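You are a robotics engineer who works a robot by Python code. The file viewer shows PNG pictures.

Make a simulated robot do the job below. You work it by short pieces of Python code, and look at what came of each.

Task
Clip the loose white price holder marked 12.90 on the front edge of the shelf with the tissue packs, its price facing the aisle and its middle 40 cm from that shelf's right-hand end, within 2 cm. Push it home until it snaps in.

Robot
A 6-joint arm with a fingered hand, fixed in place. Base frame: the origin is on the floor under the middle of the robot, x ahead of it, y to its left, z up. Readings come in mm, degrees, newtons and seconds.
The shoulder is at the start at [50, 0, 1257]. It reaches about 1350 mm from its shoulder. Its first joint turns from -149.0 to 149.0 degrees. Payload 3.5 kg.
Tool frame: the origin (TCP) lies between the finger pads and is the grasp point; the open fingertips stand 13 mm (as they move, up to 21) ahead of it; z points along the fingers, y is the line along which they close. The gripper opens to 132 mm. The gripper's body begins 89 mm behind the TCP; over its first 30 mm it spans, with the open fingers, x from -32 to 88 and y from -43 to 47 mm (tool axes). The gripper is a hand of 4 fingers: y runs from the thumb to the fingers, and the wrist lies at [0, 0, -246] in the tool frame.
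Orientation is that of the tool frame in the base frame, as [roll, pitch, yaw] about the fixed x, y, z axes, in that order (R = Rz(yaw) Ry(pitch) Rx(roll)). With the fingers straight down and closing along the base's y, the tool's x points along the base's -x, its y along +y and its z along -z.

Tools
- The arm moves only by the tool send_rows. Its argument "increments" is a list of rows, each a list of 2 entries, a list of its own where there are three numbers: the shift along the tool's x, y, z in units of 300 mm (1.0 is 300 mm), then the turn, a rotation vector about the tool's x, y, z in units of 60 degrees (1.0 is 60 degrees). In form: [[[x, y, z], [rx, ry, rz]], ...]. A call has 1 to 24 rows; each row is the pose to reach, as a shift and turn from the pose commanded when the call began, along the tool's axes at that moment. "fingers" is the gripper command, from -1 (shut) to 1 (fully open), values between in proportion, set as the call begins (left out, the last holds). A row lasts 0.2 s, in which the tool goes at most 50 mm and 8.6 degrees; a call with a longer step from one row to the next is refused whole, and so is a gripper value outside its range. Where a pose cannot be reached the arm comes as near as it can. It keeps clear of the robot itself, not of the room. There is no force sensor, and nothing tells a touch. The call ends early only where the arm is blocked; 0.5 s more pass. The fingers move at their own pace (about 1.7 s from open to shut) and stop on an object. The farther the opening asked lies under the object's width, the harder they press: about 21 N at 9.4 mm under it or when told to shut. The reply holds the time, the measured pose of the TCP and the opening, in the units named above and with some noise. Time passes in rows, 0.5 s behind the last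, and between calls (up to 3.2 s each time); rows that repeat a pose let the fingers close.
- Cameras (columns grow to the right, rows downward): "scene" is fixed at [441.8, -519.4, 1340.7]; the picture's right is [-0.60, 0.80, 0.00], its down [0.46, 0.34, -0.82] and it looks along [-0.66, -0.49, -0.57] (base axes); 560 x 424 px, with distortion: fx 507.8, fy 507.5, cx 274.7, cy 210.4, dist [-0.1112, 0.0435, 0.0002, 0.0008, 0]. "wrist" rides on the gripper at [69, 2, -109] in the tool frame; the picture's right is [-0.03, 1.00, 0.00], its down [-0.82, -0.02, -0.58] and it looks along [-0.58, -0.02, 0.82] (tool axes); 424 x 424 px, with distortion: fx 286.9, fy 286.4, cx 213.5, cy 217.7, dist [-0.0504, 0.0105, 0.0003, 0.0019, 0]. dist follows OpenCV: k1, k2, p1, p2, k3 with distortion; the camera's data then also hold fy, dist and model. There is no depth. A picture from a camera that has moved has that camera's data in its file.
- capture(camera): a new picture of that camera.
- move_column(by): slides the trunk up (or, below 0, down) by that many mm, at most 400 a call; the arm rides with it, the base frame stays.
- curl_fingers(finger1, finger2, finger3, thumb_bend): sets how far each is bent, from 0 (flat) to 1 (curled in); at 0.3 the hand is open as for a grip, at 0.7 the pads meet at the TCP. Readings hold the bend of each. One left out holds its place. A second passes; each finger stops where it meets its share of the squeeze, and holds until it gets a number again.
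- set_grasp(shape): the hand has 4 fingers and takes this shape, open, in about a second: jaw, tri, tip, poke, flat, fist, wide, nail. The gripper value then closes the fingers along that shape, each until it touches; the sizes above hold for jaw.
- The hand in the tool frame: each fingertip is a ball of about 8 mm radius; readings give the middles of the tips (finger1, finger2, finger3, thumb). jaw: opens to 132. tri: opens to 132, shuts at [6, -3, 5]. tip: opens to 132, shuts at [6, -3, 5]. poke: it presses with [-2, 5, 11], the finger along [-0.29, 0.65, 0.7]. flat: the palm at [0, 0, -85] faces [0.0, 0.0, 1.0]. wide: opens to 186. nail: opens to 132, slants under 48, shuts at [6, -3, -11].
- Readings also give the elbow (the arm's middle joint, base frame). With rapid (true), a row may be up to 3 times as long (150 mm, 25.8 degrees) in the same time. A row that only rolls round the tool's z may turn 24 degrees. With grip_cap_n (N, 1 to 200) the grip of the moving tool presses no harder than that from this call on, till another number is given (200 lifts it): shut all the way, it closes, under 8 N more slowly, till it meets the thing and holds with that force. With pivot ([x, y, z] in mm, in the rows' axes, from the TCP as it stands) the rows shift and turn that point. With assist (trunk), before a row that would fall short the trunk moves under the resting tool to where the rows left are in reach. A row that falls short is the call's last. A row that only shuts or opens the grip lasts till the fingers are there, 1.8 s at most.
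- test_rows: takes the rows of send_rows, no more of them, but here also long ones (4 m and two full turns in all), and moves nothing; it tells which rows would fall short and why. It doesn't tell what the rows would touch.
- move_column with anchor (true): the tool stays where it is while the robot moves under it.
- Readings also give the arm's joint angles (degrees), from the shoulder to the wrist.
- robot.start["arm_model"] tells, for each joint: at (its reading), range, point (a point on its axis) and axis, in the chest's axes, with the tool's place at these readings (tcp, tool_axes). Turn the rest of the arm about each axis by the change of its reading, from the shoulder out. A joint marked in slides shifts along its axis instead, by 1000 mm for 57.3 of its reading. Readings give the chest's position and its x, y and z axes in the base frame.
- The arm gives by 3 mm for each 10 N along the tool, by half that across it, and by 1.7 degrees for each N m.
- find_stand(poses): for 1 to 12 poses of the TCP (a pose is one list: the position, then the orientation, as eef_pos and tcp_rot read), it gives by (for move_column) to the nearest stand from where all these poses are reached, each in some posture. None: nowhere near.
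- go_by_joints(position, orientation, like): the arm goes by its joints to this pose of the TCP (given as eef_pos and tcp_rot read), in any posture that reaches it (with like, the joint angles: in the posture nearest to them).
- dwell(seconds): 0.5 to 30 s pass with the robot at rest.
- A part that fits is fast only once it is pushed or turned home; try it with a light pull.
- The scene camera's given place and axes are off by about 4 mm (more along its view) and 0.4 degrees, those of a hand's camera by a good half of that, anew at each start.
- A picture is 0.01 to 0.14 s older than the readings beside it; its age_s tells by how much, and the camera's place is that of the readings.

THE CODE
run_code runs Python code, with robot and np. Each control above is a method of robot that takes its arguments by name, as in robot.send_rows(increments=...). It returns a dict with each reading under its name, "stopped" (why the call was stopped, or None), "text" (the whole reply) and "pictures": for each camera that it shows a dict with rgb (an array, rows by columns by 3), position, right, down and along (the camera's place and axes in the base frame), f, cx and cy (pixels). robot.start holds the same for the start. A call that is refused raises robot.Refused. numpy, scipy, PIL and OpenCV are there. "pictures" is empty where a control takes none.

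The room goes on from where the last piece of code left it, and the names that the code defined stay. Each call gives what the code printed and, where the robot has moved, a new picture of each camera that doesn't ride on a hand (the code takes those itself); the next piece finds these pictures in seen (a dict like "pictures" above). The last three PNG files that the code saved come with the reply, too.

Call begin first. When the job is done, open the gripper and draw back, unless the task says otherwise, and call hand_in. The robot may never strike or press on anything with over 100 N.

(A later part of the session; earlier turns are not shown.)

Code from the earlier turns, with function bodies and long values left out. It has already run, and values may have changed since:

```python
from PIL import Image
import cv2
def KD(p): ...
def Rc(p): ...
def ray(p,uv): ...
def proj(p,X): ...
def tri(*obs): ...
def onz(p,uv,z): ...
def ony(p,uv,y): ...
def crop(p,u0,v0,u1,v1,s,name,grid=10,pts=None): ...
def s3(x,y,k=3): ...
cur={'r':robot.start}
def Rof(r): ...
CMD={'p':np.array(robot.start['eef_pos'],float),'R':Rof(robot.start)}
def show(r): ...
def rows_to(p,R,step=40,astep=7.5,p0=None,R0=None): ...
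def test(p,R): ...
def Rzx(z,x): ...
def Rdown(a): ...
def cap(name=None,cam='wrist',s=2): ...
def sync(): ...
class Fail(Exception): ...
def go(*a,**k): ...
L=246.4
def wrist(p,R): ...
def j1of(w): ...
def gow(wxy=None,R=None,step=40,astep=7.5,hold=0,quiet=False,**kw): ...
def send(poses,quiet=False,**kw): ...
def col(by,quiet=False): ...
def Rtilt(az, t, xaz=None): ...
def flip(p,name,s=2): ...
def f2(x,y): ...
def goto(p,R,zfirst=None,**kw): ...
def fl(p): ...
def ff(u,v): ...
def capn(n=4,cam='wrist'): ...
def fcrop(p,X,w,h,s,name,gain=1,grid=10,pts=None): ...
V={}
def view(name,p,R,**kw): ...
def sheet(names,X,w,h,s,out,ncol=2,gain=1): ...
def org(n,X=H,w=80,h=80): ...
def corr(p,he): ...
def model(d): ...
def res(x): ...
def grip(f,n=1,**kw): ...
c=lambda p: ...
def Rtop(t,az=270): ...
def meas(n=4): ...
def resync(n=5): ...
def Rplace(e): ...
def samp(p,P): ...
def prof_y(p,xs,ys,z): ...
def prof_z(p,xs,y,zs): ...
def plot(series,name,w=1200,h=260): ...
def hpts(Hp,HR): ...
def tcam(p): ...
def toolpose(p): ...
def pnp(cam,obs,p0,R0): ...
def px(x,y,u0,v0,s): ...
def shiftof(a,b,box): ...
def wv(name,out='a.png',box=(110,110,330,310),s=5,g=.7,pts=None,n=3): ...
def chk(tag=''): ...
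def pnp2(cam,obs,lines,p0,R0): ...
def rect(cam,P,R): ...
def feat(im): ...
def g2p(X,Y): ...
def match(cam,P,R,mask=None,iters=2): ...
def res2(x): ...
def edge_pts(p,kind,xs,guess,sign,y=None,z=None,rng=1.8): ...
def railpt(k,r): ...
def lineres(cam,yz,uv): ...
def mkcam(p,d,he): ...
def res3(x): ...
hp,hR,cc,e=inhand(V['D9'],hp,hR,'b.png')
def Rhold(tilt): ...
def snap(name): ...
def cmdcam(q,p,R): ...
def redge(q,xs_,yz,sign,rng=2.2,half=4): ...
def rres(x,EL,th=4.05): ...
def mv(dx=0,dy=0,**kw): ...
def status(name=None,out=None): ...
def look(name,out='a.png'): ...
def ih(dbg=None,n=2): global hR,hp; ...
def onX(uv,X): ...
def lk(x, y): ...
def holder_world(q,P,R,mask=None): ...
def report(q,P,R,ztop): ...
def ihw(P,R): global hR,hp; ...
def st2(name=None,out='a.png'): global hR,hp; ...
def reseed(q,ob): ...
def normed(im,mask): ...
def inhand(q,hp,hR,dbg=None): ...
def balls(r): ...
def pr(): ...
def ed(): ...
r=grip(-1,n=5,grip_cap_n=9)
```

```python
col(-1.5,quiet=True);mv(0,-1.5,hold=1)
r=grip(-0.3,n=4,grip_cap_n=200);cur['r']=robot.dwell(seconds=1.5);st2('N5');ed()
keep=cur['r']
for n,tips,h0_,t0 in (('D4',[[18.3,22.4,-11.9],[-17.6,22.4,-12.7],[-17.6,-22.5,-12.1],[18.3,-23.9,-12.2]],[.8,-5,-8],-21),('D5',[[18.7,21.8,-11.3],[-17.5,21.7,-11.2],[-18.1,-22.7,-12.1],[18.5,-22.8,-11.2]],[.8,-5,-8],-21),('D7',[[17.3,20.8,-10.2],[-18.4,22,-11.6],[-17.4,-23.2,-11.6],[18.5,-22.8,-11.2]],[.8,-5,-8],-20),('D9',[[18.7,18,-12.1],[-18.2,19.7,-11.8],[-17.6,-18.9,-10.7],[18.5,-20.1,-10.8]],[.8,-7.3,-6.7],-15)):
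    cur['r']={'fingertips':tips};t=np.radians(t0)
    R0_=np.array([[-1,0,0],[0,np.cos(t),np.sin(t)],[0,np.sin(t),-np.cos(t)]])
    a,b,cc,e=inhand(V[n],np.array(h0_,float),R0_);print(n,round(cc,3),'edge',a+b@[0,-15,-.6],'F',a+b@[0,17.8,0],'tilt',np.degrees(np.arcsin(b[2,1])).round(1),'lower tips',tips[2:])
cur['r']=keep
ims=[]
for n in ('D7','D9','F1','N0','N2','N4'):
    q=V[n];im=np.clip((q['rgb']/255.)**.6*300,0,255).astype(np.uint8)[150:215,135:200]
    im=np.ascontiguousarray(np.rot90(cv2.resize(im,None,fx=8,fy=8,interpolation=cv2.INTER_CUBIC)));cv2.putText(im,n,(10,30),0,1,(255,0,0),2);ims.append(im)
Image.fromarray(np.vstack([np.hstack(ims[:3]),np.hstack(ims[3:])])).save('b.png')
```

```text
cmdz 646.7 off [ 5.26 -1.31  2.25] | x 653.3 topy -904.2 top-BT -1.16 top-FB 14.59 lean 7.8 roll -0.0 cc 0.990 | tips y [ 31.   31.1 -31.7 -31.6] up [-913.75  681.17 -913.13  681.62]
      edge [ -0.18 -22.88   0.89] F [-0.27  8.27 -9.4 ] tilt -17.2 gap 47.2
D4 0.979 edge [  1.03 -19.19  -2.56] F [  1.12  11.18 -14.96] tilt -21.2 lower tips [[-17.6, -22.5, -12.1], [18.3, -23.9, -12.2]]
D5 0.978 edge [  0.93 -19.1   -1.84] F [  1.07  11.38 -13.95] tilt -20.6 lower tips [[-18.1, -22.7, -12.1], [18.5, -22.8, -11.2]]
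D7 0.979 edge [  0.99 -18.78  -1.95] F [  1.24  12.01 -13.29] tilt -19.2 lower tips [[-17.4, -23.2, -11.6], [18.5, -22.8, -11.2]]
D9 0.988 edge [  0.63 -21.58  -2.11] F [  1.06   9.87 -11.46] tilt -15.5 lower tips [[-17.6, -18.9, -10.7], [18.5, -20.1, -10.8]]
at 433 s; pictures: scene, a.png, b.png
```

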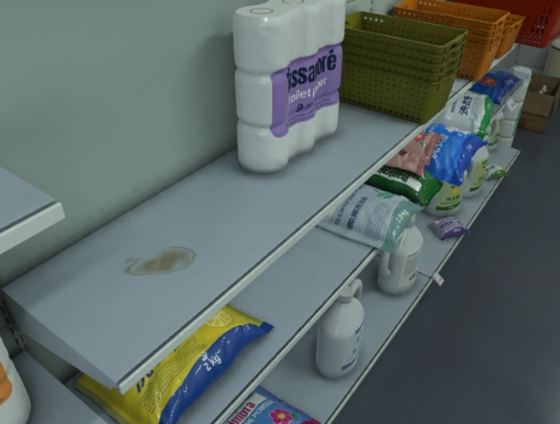

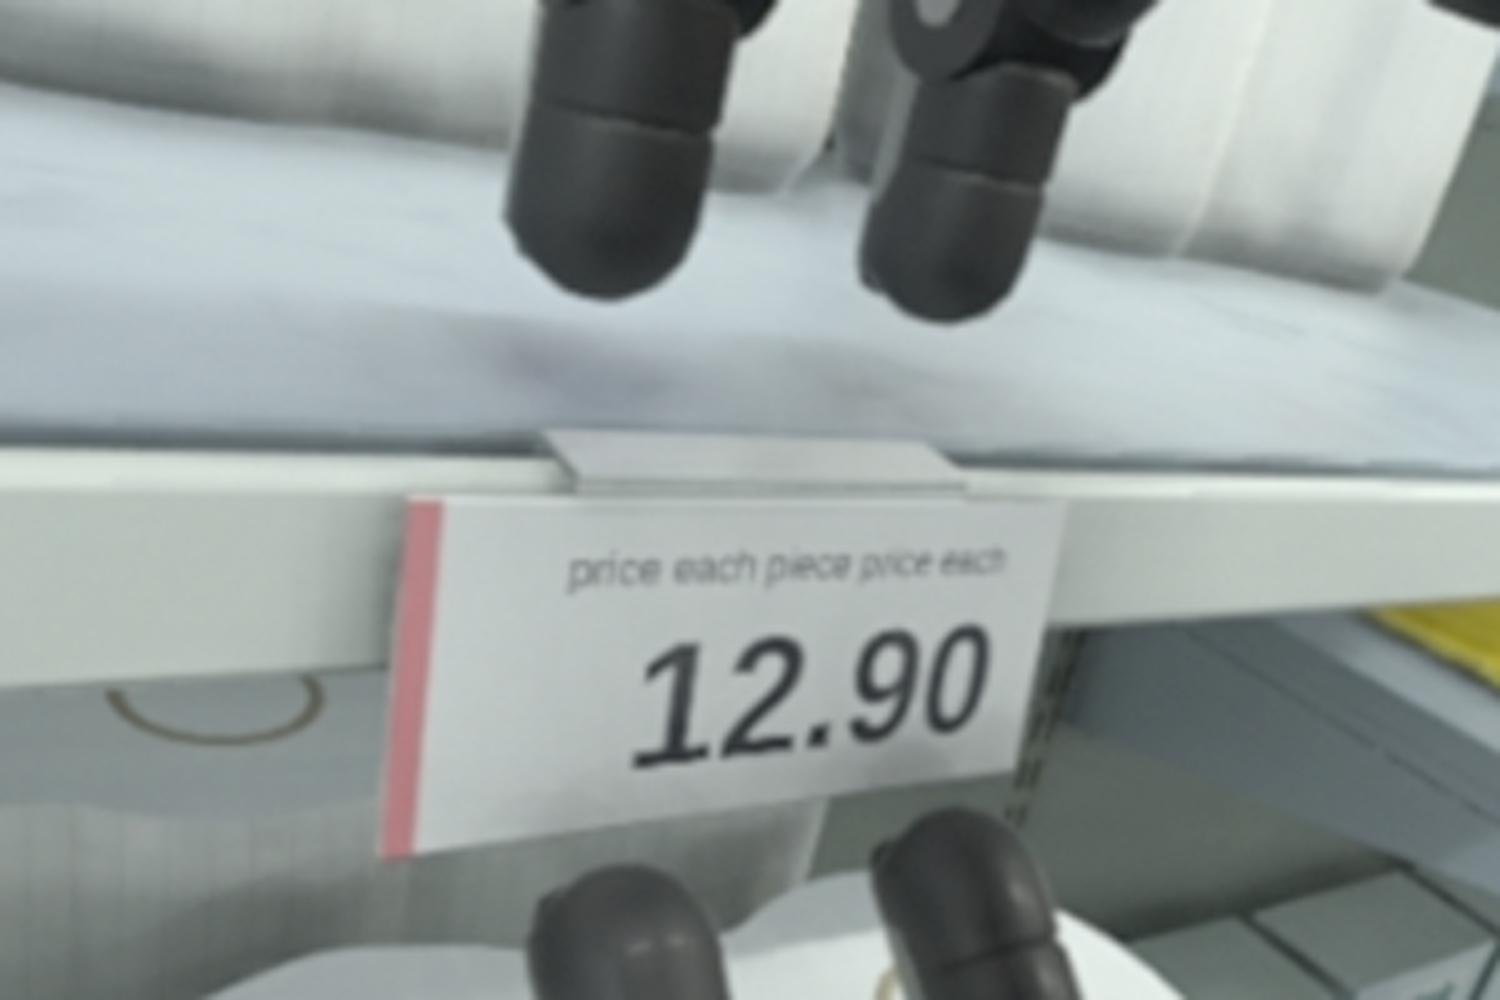

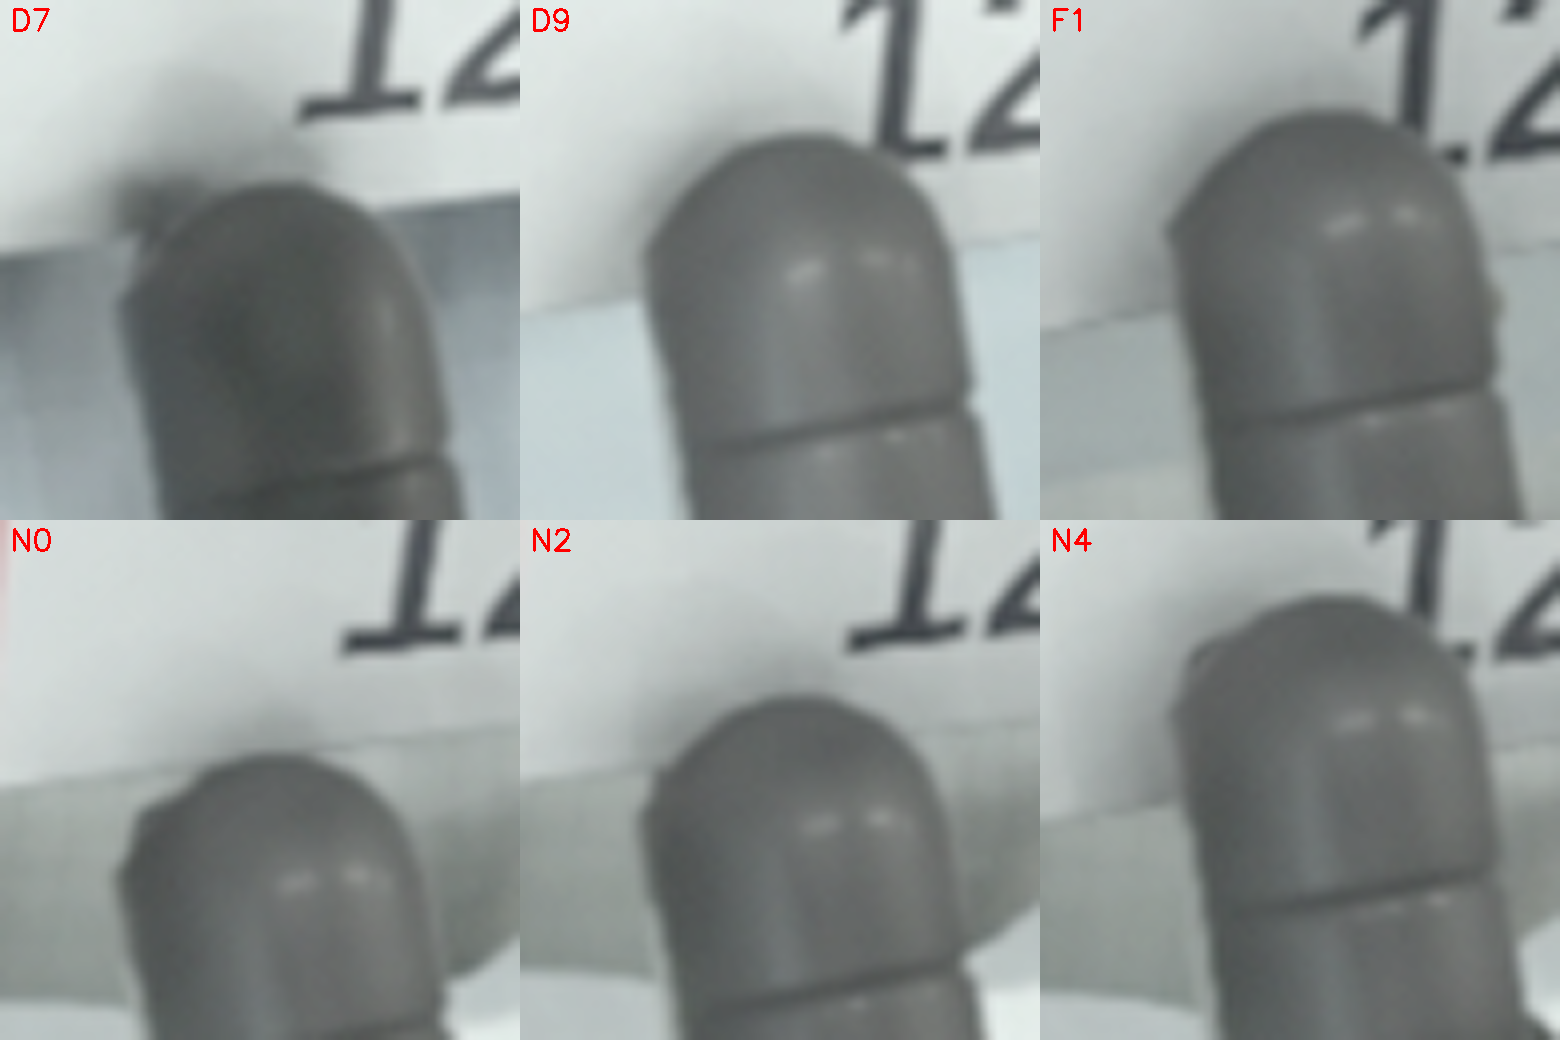

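```python
col(-8.5,quiet=True);st2();e=ed()
f=hp+hR@[0,17.8,0]
if abs(f[2]+13.4)>.7: mv(0,-(f[2]+13.4)*.9,hold=1);st2();ed()
r=grip(-1,n=8,grip_cap_n=5);st2('O1');ed();print(r['fingertips'])
cur['r']=robot.dwell(seconds=2);st2('O1');ed();print(cur['r']['fingertips'])
```

```text
cmdz 638.2 off [ 4.25 -0.92  1.86] | x 652.4 topy -903.7 top-BT -0.86 top-FB 15.09 lean 8.0 roll -0.0 cc 0.992 | tips y [ 31.   31.1 -31.7 -31.6] up [-913.3   672.27 -912.79  672.73]
      edge [ -0.05 -16.45  -2.27] F [ -0.12  14.72 -12.5 ] tilt -17.1 gap 47.2
cmdz 638.2 off [ 5.24 -0.78  0.97] | x 653.6 topy -903.6 top-BT -0.78 top-FB 15.14 lean 7.9 roll -0.0 cc 0.992 | tips y [ 31.   31.1 -31.7 -31.6] up [-913.97  671.37 -913.43  671.85]
      edge [  0.12 -15.55  -3.51] F [  0.01  15.61 -13.76] tilt -17.2 gap 47.2
cmdz 638.2 off [ 4.62 -1.2   3.02] | x 652.7 topy -903.8 top-BT -0.92 top-FB 14.92 lean 6.8 roll 0.2 cc 0.990 | tips y [ 25.3  24.9 -19.7 -20.7] up [-910.13  669.14 -910.6   668.5 ]
      edge [ -0.24 -16.12  -2.87] F [ -0.15  14.87 -13.66] tilt -18.2 gap 30.7
[[18.7, 25.3, -11.9], [-17.8, 24.9, -11.2], [-18.4, -19.7, -12.3], [17.7, -20.7, -11.8]]
cmdz 638.2 off [ 4.62 -1.2   3.02] | x 652.7 topy -903.8 top-BT -0.92 top-FB 14.91 lean 6.8 roll 0.2 cc 0.989 | tips y [ 25.3  24.9 -19.7 -20.7] up [-910.13  669.14 -910.6   668.51]
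      edge [ -0.27 -16.11  -2.83] F [ -0.16  14.86 -13.64] tilt -18.2 gap 30.7
[[18.7, 25.3, -11.9], [-17.8, 24.9, -11.2], [-18.4, -19.7, -12.3], [17.7, -20.7, -11.8]]
at 439 s; pictures: scene, a.png
```

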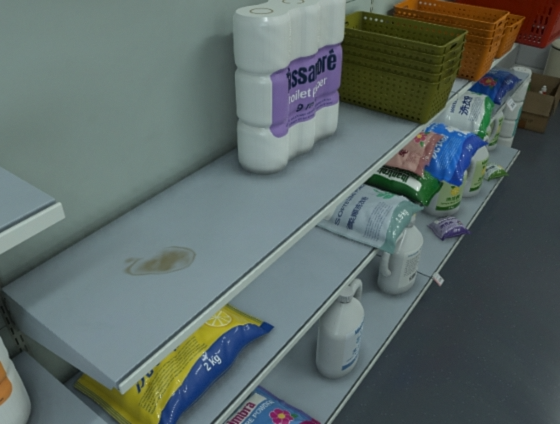

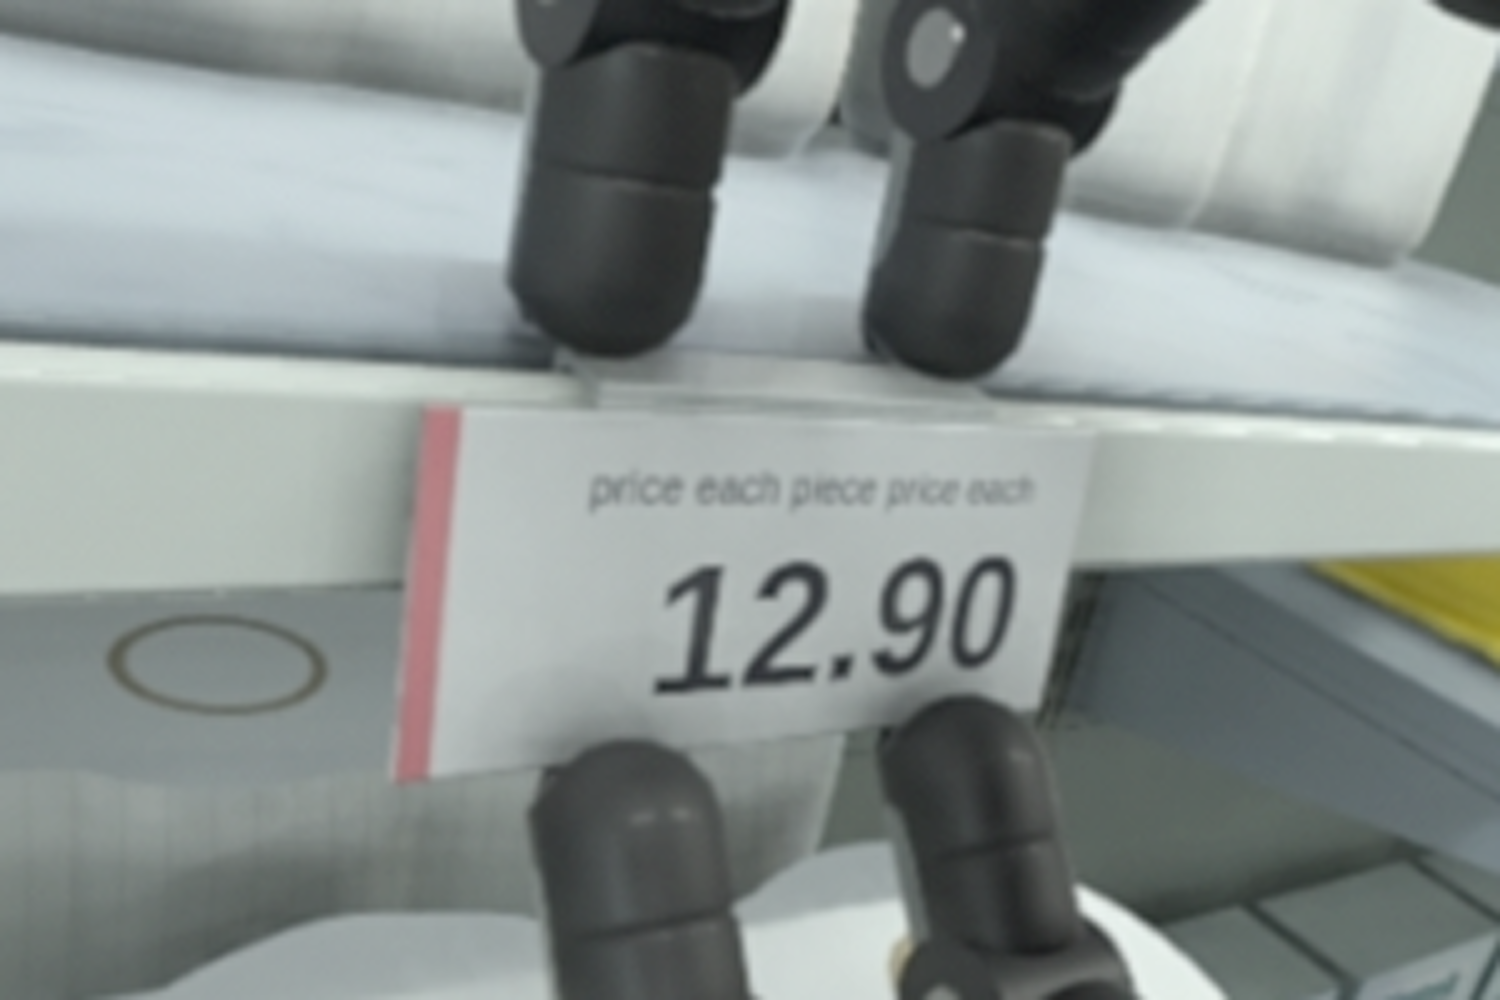

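```python
col(2.5,quiet=True);st2();ed();print(cur['r']['fingertips'])
col(2.5,quiet=True);st2();ed();print(cur['r']['fingertips'])
cur['r']=robot.dwell(seconds=3);st2('O2');ed();print(cur['r']['fingertips'])
```

```text
cmdz 640.7 off [ 5.51 -0.2   0.37] | x 653.6 topy -902.9 top-BT -0.57 top-FB 15.45 lean 6.8 roll 0.3 cc 0.990 | tips y [ 25.3  24.9 -19.7 -20.7] up [-909.13  668.97 -909.5   668.37]
      edge [ -0.23 -16.31  -2.75] F [ -0.09  14.69 -13.48] tilt -18.0 gap 29.9
[[18.7, 25.3, -11.9], [-17.8, 24.9, -11.2], [-18.4, -19.7, -12.3], [17.7, -20.7, -11.8]]
cmdz 643.2 off [ 5.93 -0.1   1.76] | x 654.0 topy -903.0 top-BT 1.73 top-FB 17.73 lean 6.6 roll 0.4 cc 0.989 | tips y [ 23.5  23.6 -21.6 -21.4] up [-908.4   671.2  -909.42  670.86]
      edge [ -0.26 -17.36  -1.89] F [ -0.03  13.57 -12.81] tilt -18.4 gap 29.1
[[17.5, 23.5, -11.8], [-18.4, 23.6, -10.7], [-18.0, -21.6, -11.4], [18.4, -21.4, -10.6]]
cmdz 643.2 off [6.   0.31 1.94] | x 654.1 topy -903.1 top-BT 2.34 top-FB 18.35 lean 8.5 roll 0.5 cc 0.990 | tips y [ 23.8  24.7 -19.9 -22. ] up [-908.89  671.27 -908.82  672.33]
      edge [ -0.26 -16.87  -2.63] F [  0.02  14.42 -12.47] tilt -16.4 gap 29.1
[[18.0, 23.8, -10.9], [-18.1, 24.7, -11.4], [-18.3, -19.9, -12.2], [18.0, -22.0, -12.5]]
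at 443 s; pictures: scene, a.png
```

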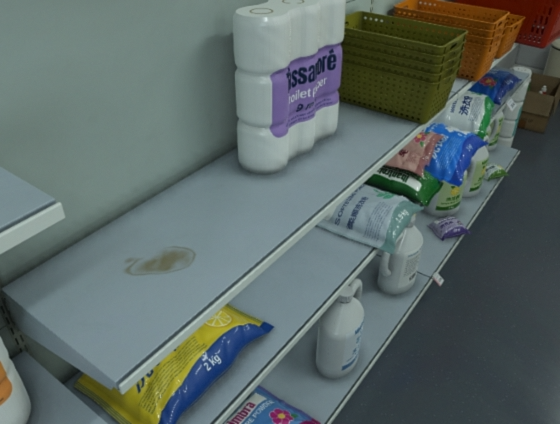

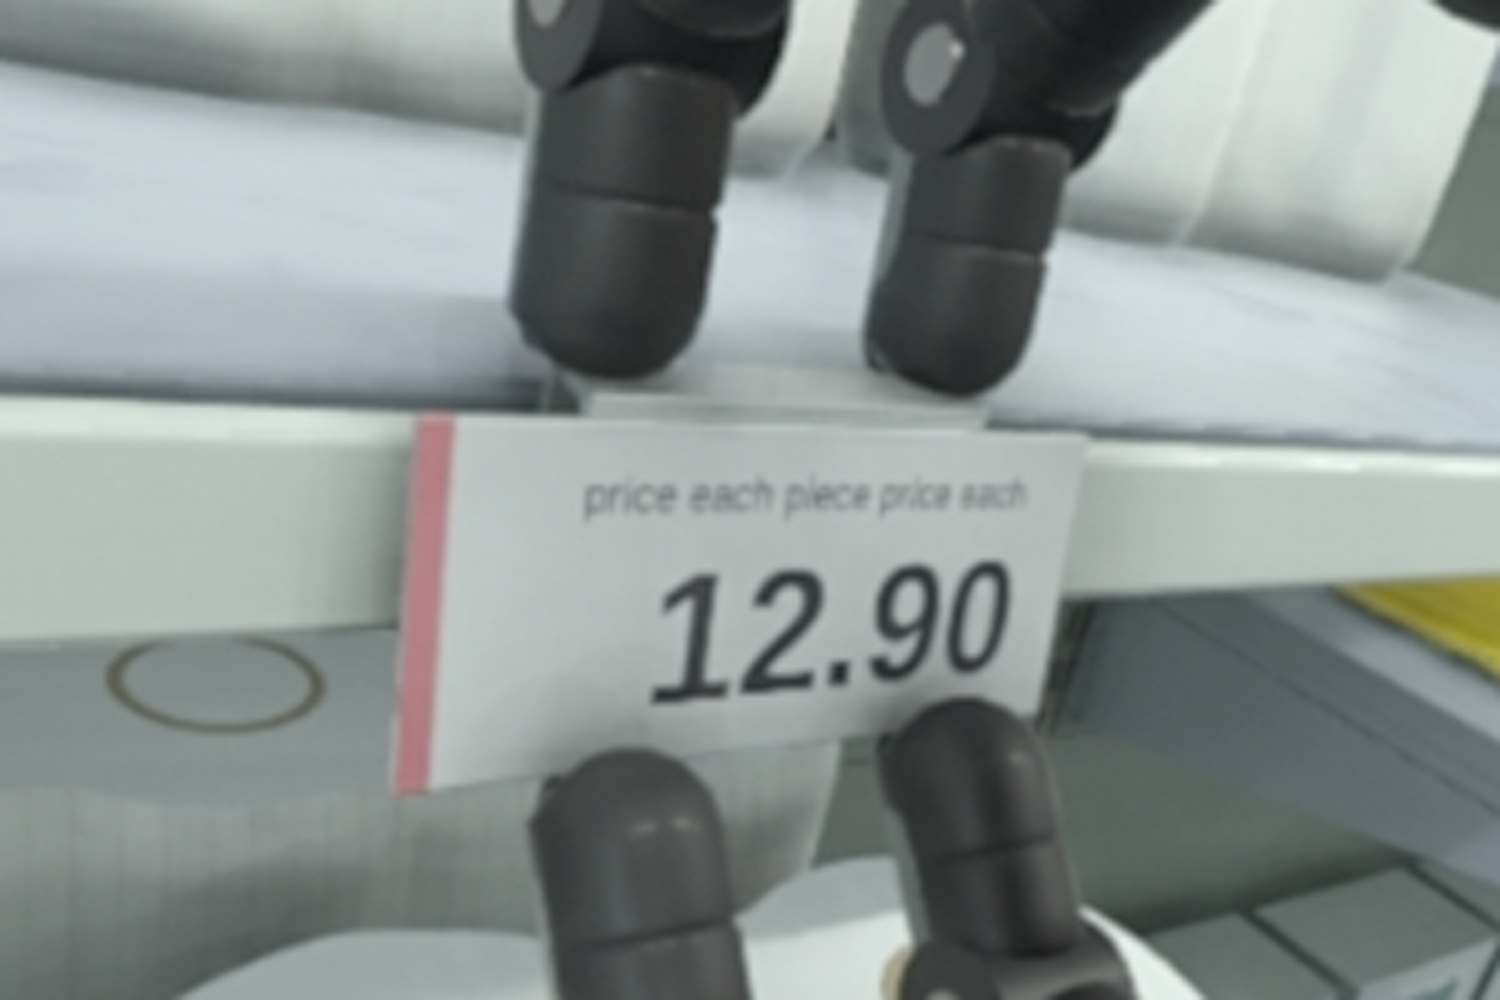

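```python
print(CMD)
print(cur['r']['text'])
st2('k0','a.png')
ed()
```

```text
{'p': array([ 648.27, -909.06,  643.17]), 'R': array([[ 1.  ,  0.  ,  0.  ],
       [-0.  , -0.42, -0.91],
       [ 0.  ,  0.91, -0.42]])}
t: 443.2
eef_pos: [652.7, -909.5, 642.7]
tcp_rot: [114.8, 0.0, 0.1]
finger_gap: 29.1
shape: nail
bend: [0.65, 0.65, 0.68, 0.51]
fingertips: [[18.0, 23.8, -10.9], [-18.1, 24.7, -11.4], [-18.3, -19.9, -12.2], [18.0, -22.0, -12.5]]
joint angles: [48.7, 0.0, 12.4, 12.4, -54.9, -47.0, 64.3]
elbow: [584.9, -611.8, 746.4]
trunk travel left (down, up): [-412.0, 558.0]
chest position: [0.1, 1.1, 747.3]
chest axes: [[1.0, 0.0, 0.0], [0.0, 1.0, 0.0], [0.0, 0.0, 1.0]]
cmdz 643.2 off [6.   0.31 1.94] | x 654.1 topy -903.1 top-BT 2.35 top-FB 18.35 lean 8.6 roll 0.5 cc 0.990 | tips y [ 23.8  24.7 -19.9 -22. ] up [-908.89  671.27 -908.82  672.33]
      edge [ -0.25 -16.88  -2.64] F [  0.02  14.42 -12.46] tilt -16.4 gap 29.1
at 443 s; pictures: a.png
```

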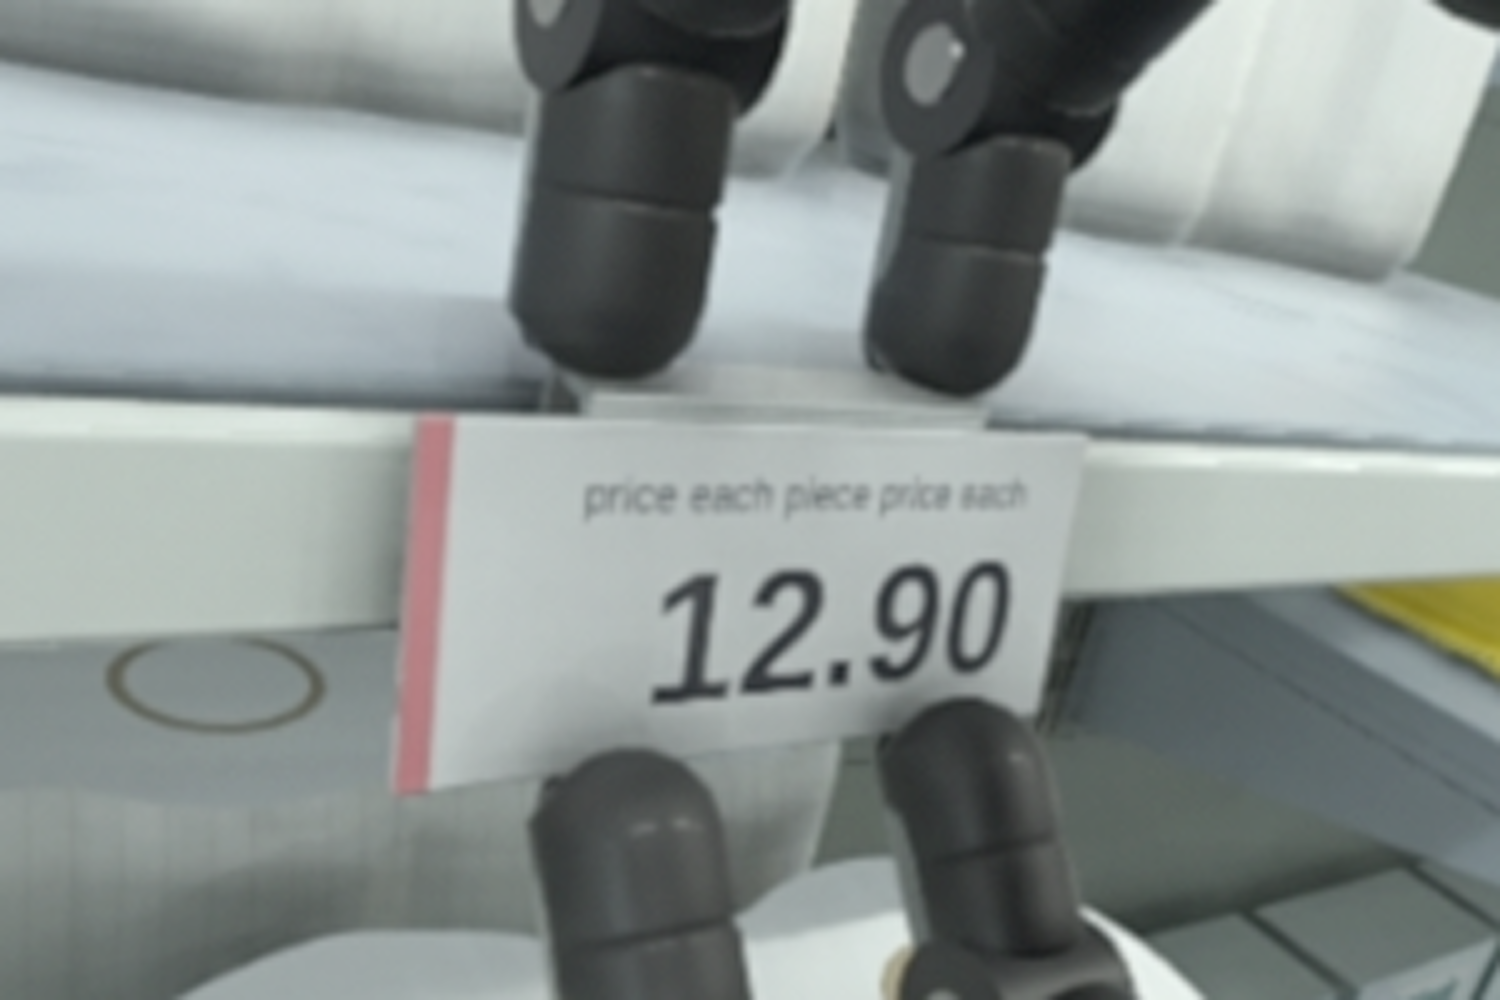

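```python
for i in range(4):
    col(2,quiet=True);st2(f'k1_{i}','a.png');e=ed()
    if e[2]>-1.0: print('edge slipping');break
```

```text
cmdz 645.2 off [ 5.31 -1.24  2.22] | x 653.4 topy -904.3 top-BT 3.33 top-FB 19.74 lean 7.8 roll 0.5 cc 0.990 | tips y [ 22.7  24.7 -19.9 -22. ] up [-909.6   672.71 -910.37  674.62]
      edge [ -0.26 -17.07  -2.55] F [ -0.05  14.11 -12.77] tilt -17.1 gap 29.8
cmdz 647.2 off [ 5.41 -0.73  0.11] | x 653.5 topy -904.0 top-BT 4.74 top-FB 20.53 lean 8.0 roll 0.5 cc 0.990 | tips y [ 24.   24.7 -19.9 -22. ] up [-909.99  673.58 -909.69  674.52]
      edge [ -0.27 -16.98  -2.58] F [ -0.02  14.29 -12.52] tilt -16.6 gap 29.8
cmdz 649.2 off [ 5.39 -1.71  0.9 ] | x 653.6 topy -905.3 top-BT 7.78 top-FB 24.04 lean 8.9 roll 0.6 cc 0.991 | tips y [ 24.   24.7 -19.9 -22. ] up [-911.07  676.39 -910.82  677.29]
      edge [ -0.22 -16.76  -2.68] F [  0.16  14.6  -12.31] tilt -16.0 gap 29.6
cmdz 651.2 off [ 4.88 -2.39  2.13] | x 653.1 topy -906.1 top-BT 9.09 top-FB 25.82 lean 8.9 roll 0.8 cc 0.991 | tips y [ 24.   24.7 -19.9 -22. ] up [-911.74  679.59 -911.54  680.54]
      edge [ -0.25 -16.72  -2.63] F [  0.16  14.64 -12.25] tilt -16.0 gap 29.6
at 446 s; pictures: scene, a.png
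```

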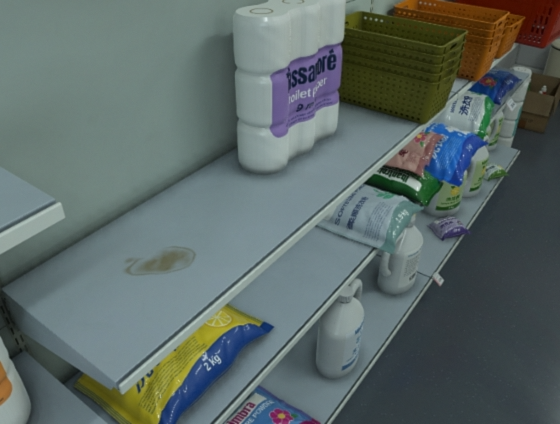

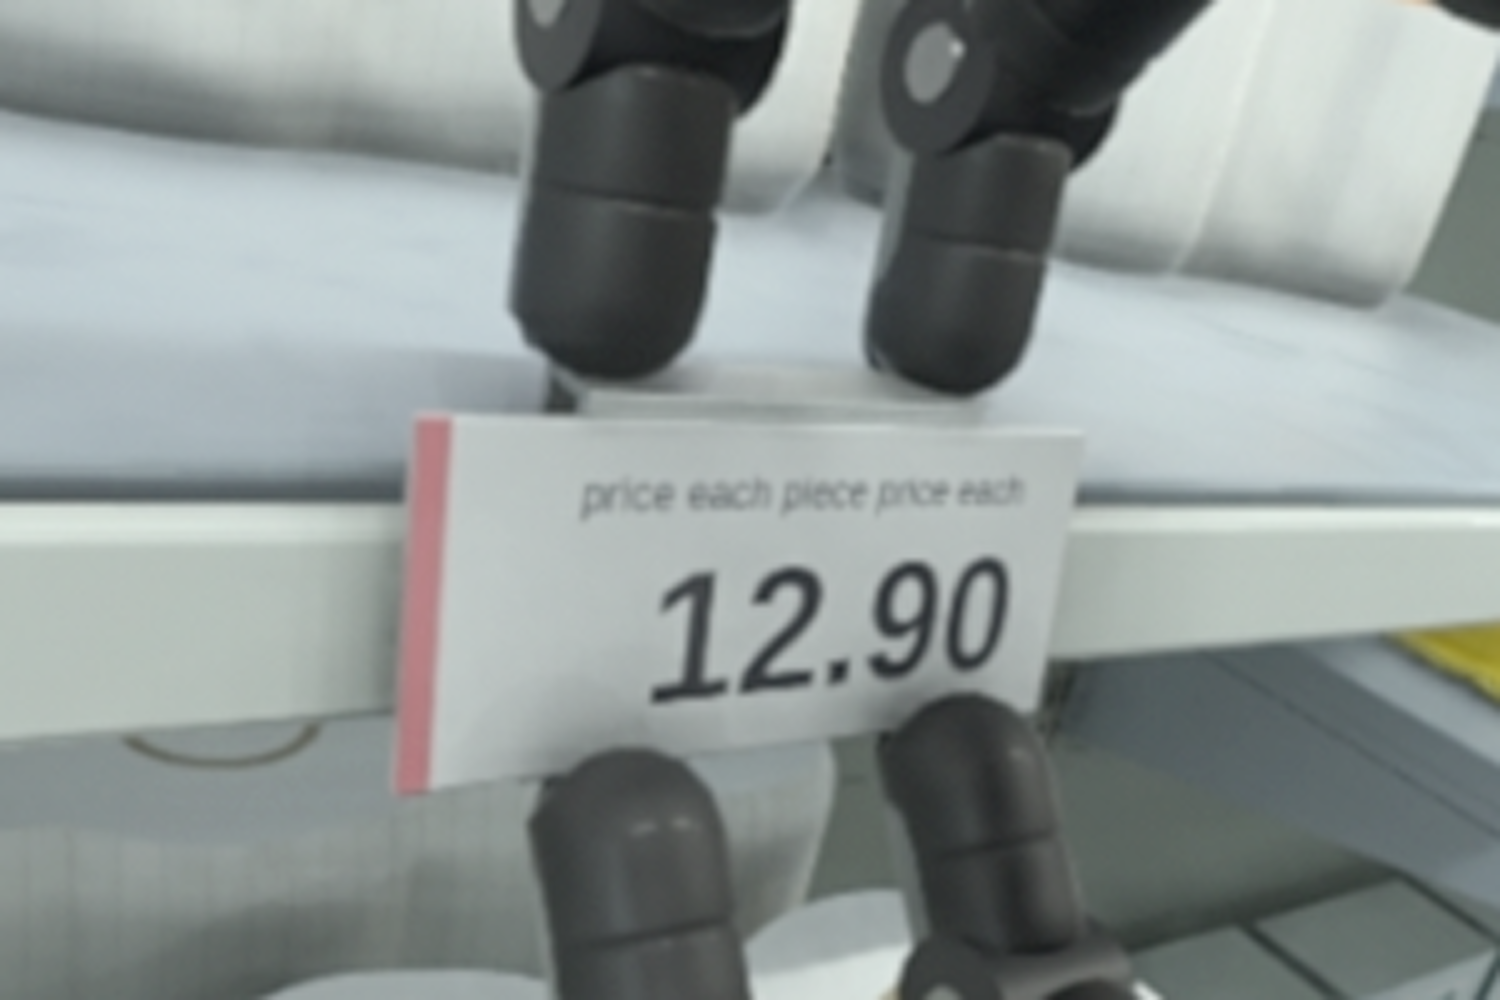

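```python
for i in range(2):
    col(2,quiet=True);st2(f'k2_{i}','a.png');e=ed()
print(CMD['p'],wrist(CMD['p'],CMD['R']))
for ee in (24,):
    w=wrist(CMD['p'],CMD['R'])
    print(ee, w+246*Rplace(ee)[:,2]-CMD['p'])
print(L)
```

```text
cmdz 653.2 off [ 4.67 -4.11  2.07] | x 652.9 topy -907.8 top-BT 11.09 top-FB 29.15 lean 8.9 roll 0.8 cc 0.991 | tips y [ 24.   24.7 -19.9 -22. ] up [-913.42  681.52 -913.25  682.48]
      edge [ -0.25 -16.72  -2.64] F [  0.16  14.64 -12.26] tilt -16.0 gap 29.6
cmdz 655.2 off [ 4.64 -1.17  0.76] | x 652.8 topy -904.9 top-BT 12.91 top-FB 28.91 lean 9.0 roll 0.8 cc 0.990 | tips y [ 24.   24.7 -19.9 -22. ] up [-910.51  682.21 -910.36  683.17]
      edge [ -0.27 -16.72  -2.6 ] F [  0.14  14.64 -12.22] tilt -16.0 gap 29.5
[ 648.27 -909.06  655.17] [ 648.27 -685.74  759.31]
24 [ 0.   -1.42  4.08]
246.4
at 447 s; pictures: scene, a.png
```

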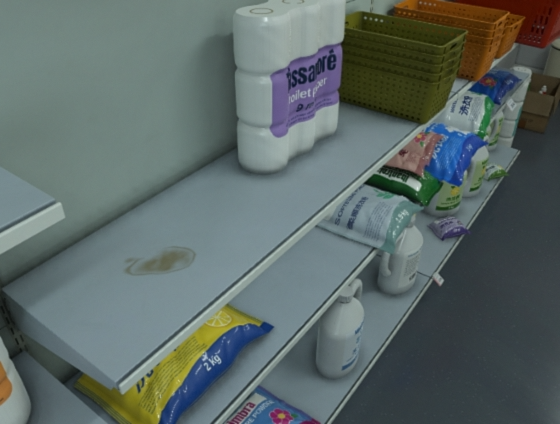

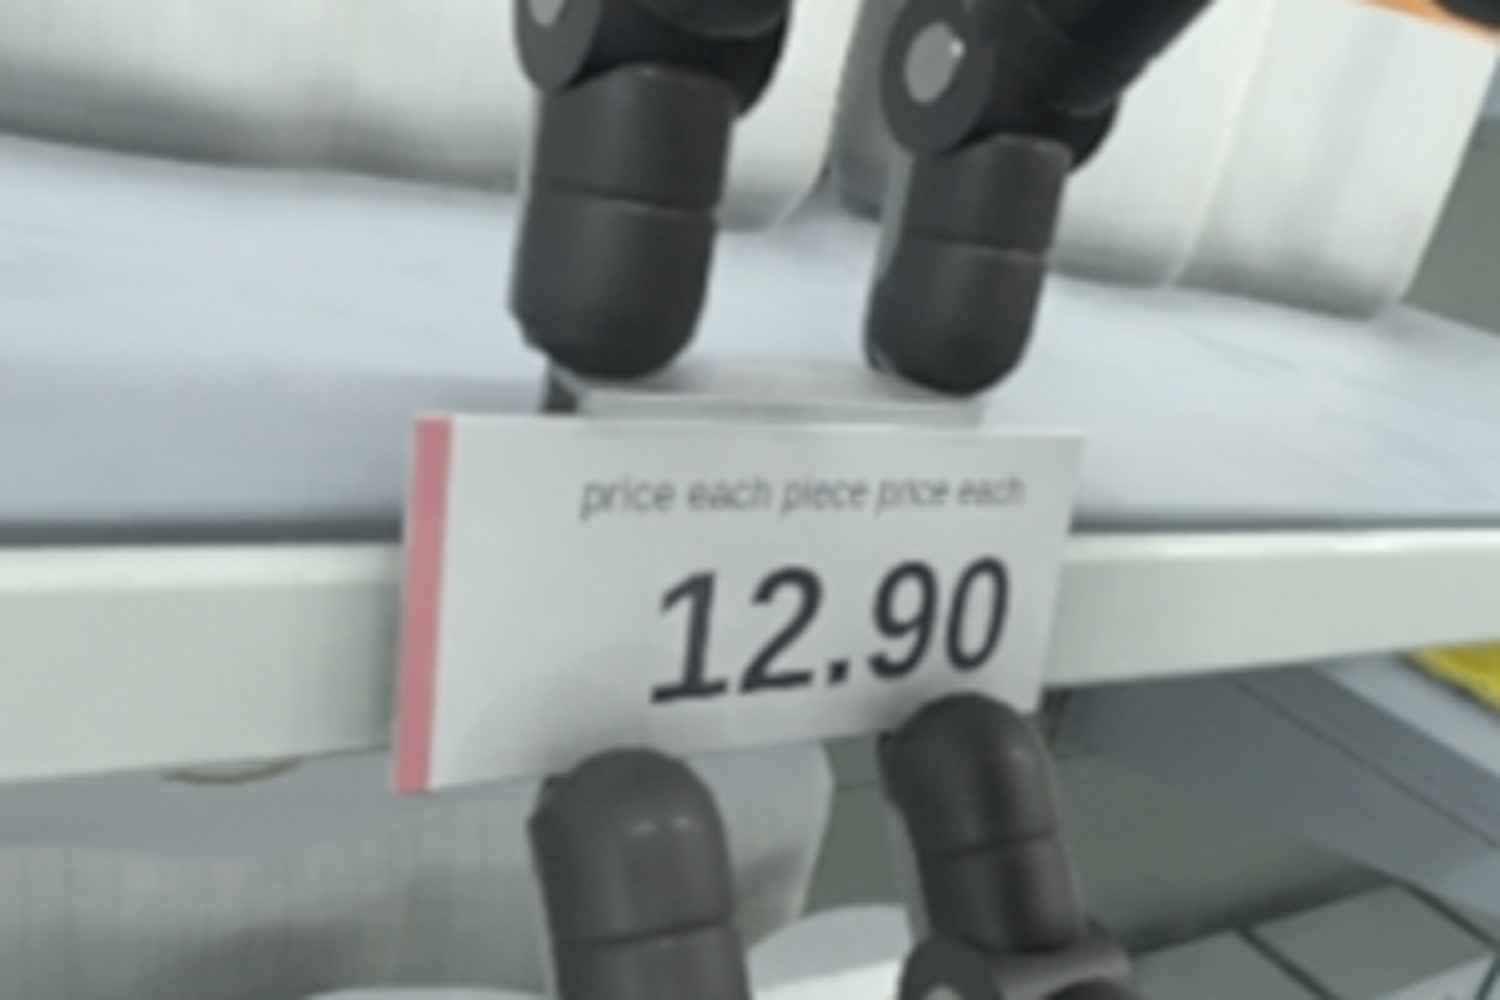

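```python
piv=np.array([0,13,-12.])
P0=CMD['p']+CMD['R']@piv
for ee in (26,27,28):
    R=Rplace(ee);p=P0-R@piv
    goto(p,R,zfirst=True,quiet=True)
    st2(f'k3_{ee}','a.png');ed()
print(CMD['p'])
```

```text
cmdz 655.1 off [ 4.63 -0.26  2.01] | x 652.8 topy -904.0 top-BT 15.36 top-FB 31.33 lean 10.0 roll 0.9 cc 0.990 | tips y [ 24.   24.7 -19.9 -22. ] up [-909.82  683.34 -909.6   684.35]
      edge [ -0.3  -16.72  -2.57] F [  0.13  14.65 -12.16] tilt -15.9 gap 29.5
cmdz 655.0 off [ 4.6  -2.44  0.84] | x 652.8 topy -906.1 top-BT 13.60 top-FB 29.21 lean 10.8 roll 0.7 cc 0.989 | tips y [ 24.   24.7 -19.9 -22. ] up [-912.04  682.12 -911.85  683.03]
      edge [ -0.27 -16.71  -2.63] F [  0.15  14.66 -12.2 ] tilt -15.9 gap 29.5
cmdz 654.9 off [ 6.07 -0.73  1.18] | x 654.2 topy -904.4 top-BT 14.98 top-FB 30.92 lean 12.0 roll 0.9 cc 0.989 | tips y [ 24.   24.7 -19.9 -22. ] up [-910.56  682.28 -910.38  683.34]
      edge [ -0.29 -16.71  -2.59] F [  0.14  14.68 -12.14] tilt -15.9 gap 29.5
[ 648.27 -908.17  654.91]
at 450 s; pictures: scene, a.png
```

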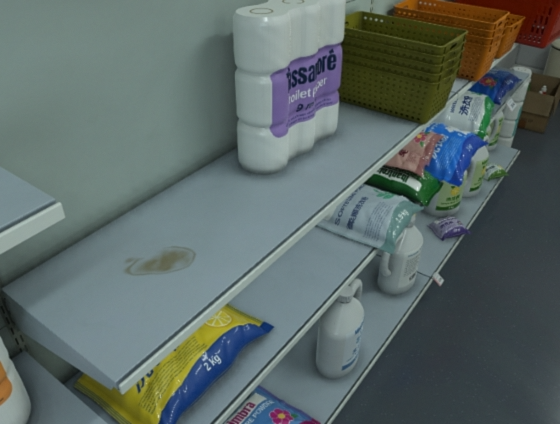

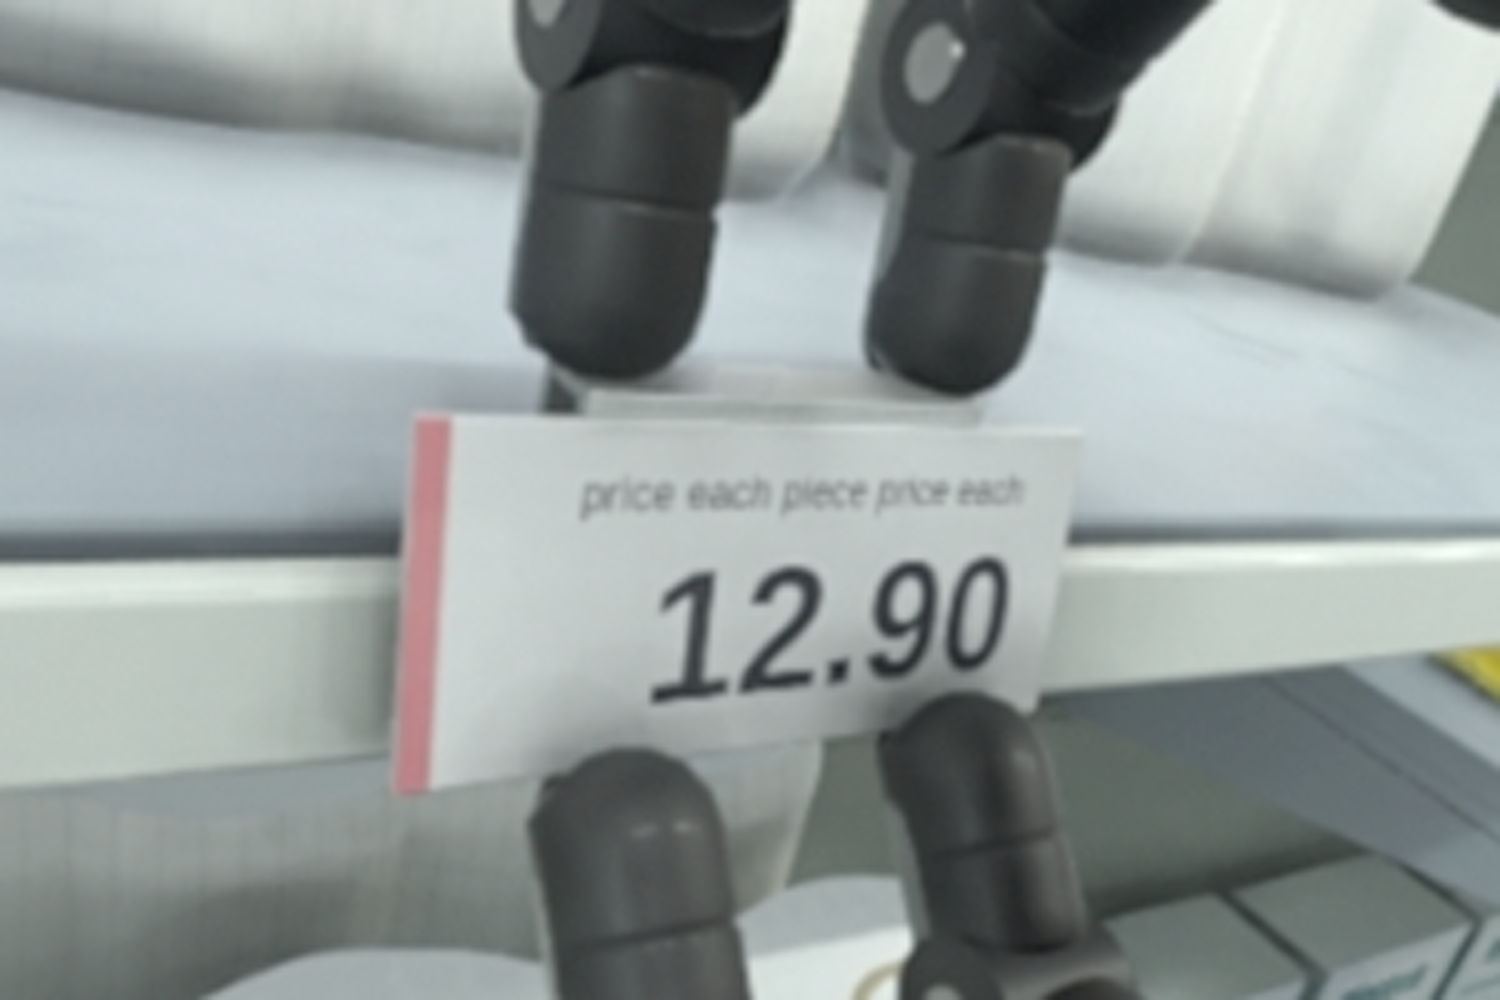

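```python
e0=ed().copy();t0=np.degrees(np.arcsin(hR[2,1]))
for i in range(7):
    col(-1.5,quiet=True);st2(f'k4_{i}','a.png');e=ed();t=np.degrees(np.arcsin(hR[2,1]))
    if np.linalg.norm(e-e0)>.7 or abs(t-t0)>2: print('shift in hand');break
```

```text
edge [ -0.29 -16.71  -2.59] F [  0.14  14.68 -12.14] tilt -15.9 gap 29.5
cmdz 653.4 off [ 5.46 -1.51  1.97] | x 653.6 topy -905.2 top-BT 12.78 top-FB 28.54 lean 12.0 roll 0.9 cc 0.989 | tips y [ 24.   24.7 -19.9 -22. ] up [-911.35  681.57 -911.17  682.63]
      edge [ -0.28 -16.71  -2.59] F [  0.14  14.68 -12.12] tilt -15.8 gap 29.5
cmdz 651.9 off [ 5.16 -1.81  1.29] | x 653.3 topy -905.6 top-BT 11.54 top-FB 27.23 lean 12.2 roll 0.9 cc 0.990 | tips y [ 24.   24.7 -19.9 -22. ] up [-911.74  679.41 -911.54  680.43]
      edge [ -0.29 -16.71  -2.59] F [  0.14  14.68 -12.13] tilt -15.9 gap 29.5
cmdz 650.4 off [ 5.96 -1.25  1.32] | x 654.1 topy -905.0 top-BT 10.03 top-FB 25.76 lean 12.0 roll 0.9 cc 0.990 | tips y [ 24.   24.7 -19.9 -22. ] up [-911.08  677.93 -910.92  678.97]
      edge [ -0.3  -16.71  -2.58] F [  0.14  14.68 -12.11] tilt -15.9 gap 29.5
cmdz 648.9 off [ 5.76 -0.61  1.1 ] | x 653.9 topy -904.3 top-BT 8.24 top-FB 24.34 lean 11.9 roll 0.9 cc 0.989 | tips y [ 24.   24.7 -19.9 -22. ] up [-910.42  676.21 -910.2   677.26]
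      edge [ -0.29 -16.71  -2.58] F [  0.14  14.68 -12.11] tilt -15.8 gap 29.5
cmdz 647.4 off [ 5.51 -2.03  2.15] | x 653.6 topy -905.9 top-BT 7.19 top-FB 22.98 lean 12.2 roll 0.9 cc 0.990 | tips y [ 24.   24.7 -19.9 -20.9] up [-911.87  675.73 -911.72  676.82]
      edge [ -0.36 -16.68  -2.51] F [  0.04  14.73 -11.97] tilt -15.7 gap 29.5
cmdz 645.9 off [ 4.96 -1.64  2.17] | x 653.1 topy -905.9 top-BT 6.83 top-FB 23.13 lean 13.4 roll -0.1 cc 0.989 | tips y [ 24.7  24.7 -18.2 -19.8] up [-911.88  674.9  -911.47  675.18]
      edge [ -0.12 -15.67  -3.34] F [ -0.14  15.93 -12.13] tilt -14.5 gap 29.6
shift in hand
at 454 s; pictures: scene, a.png
```

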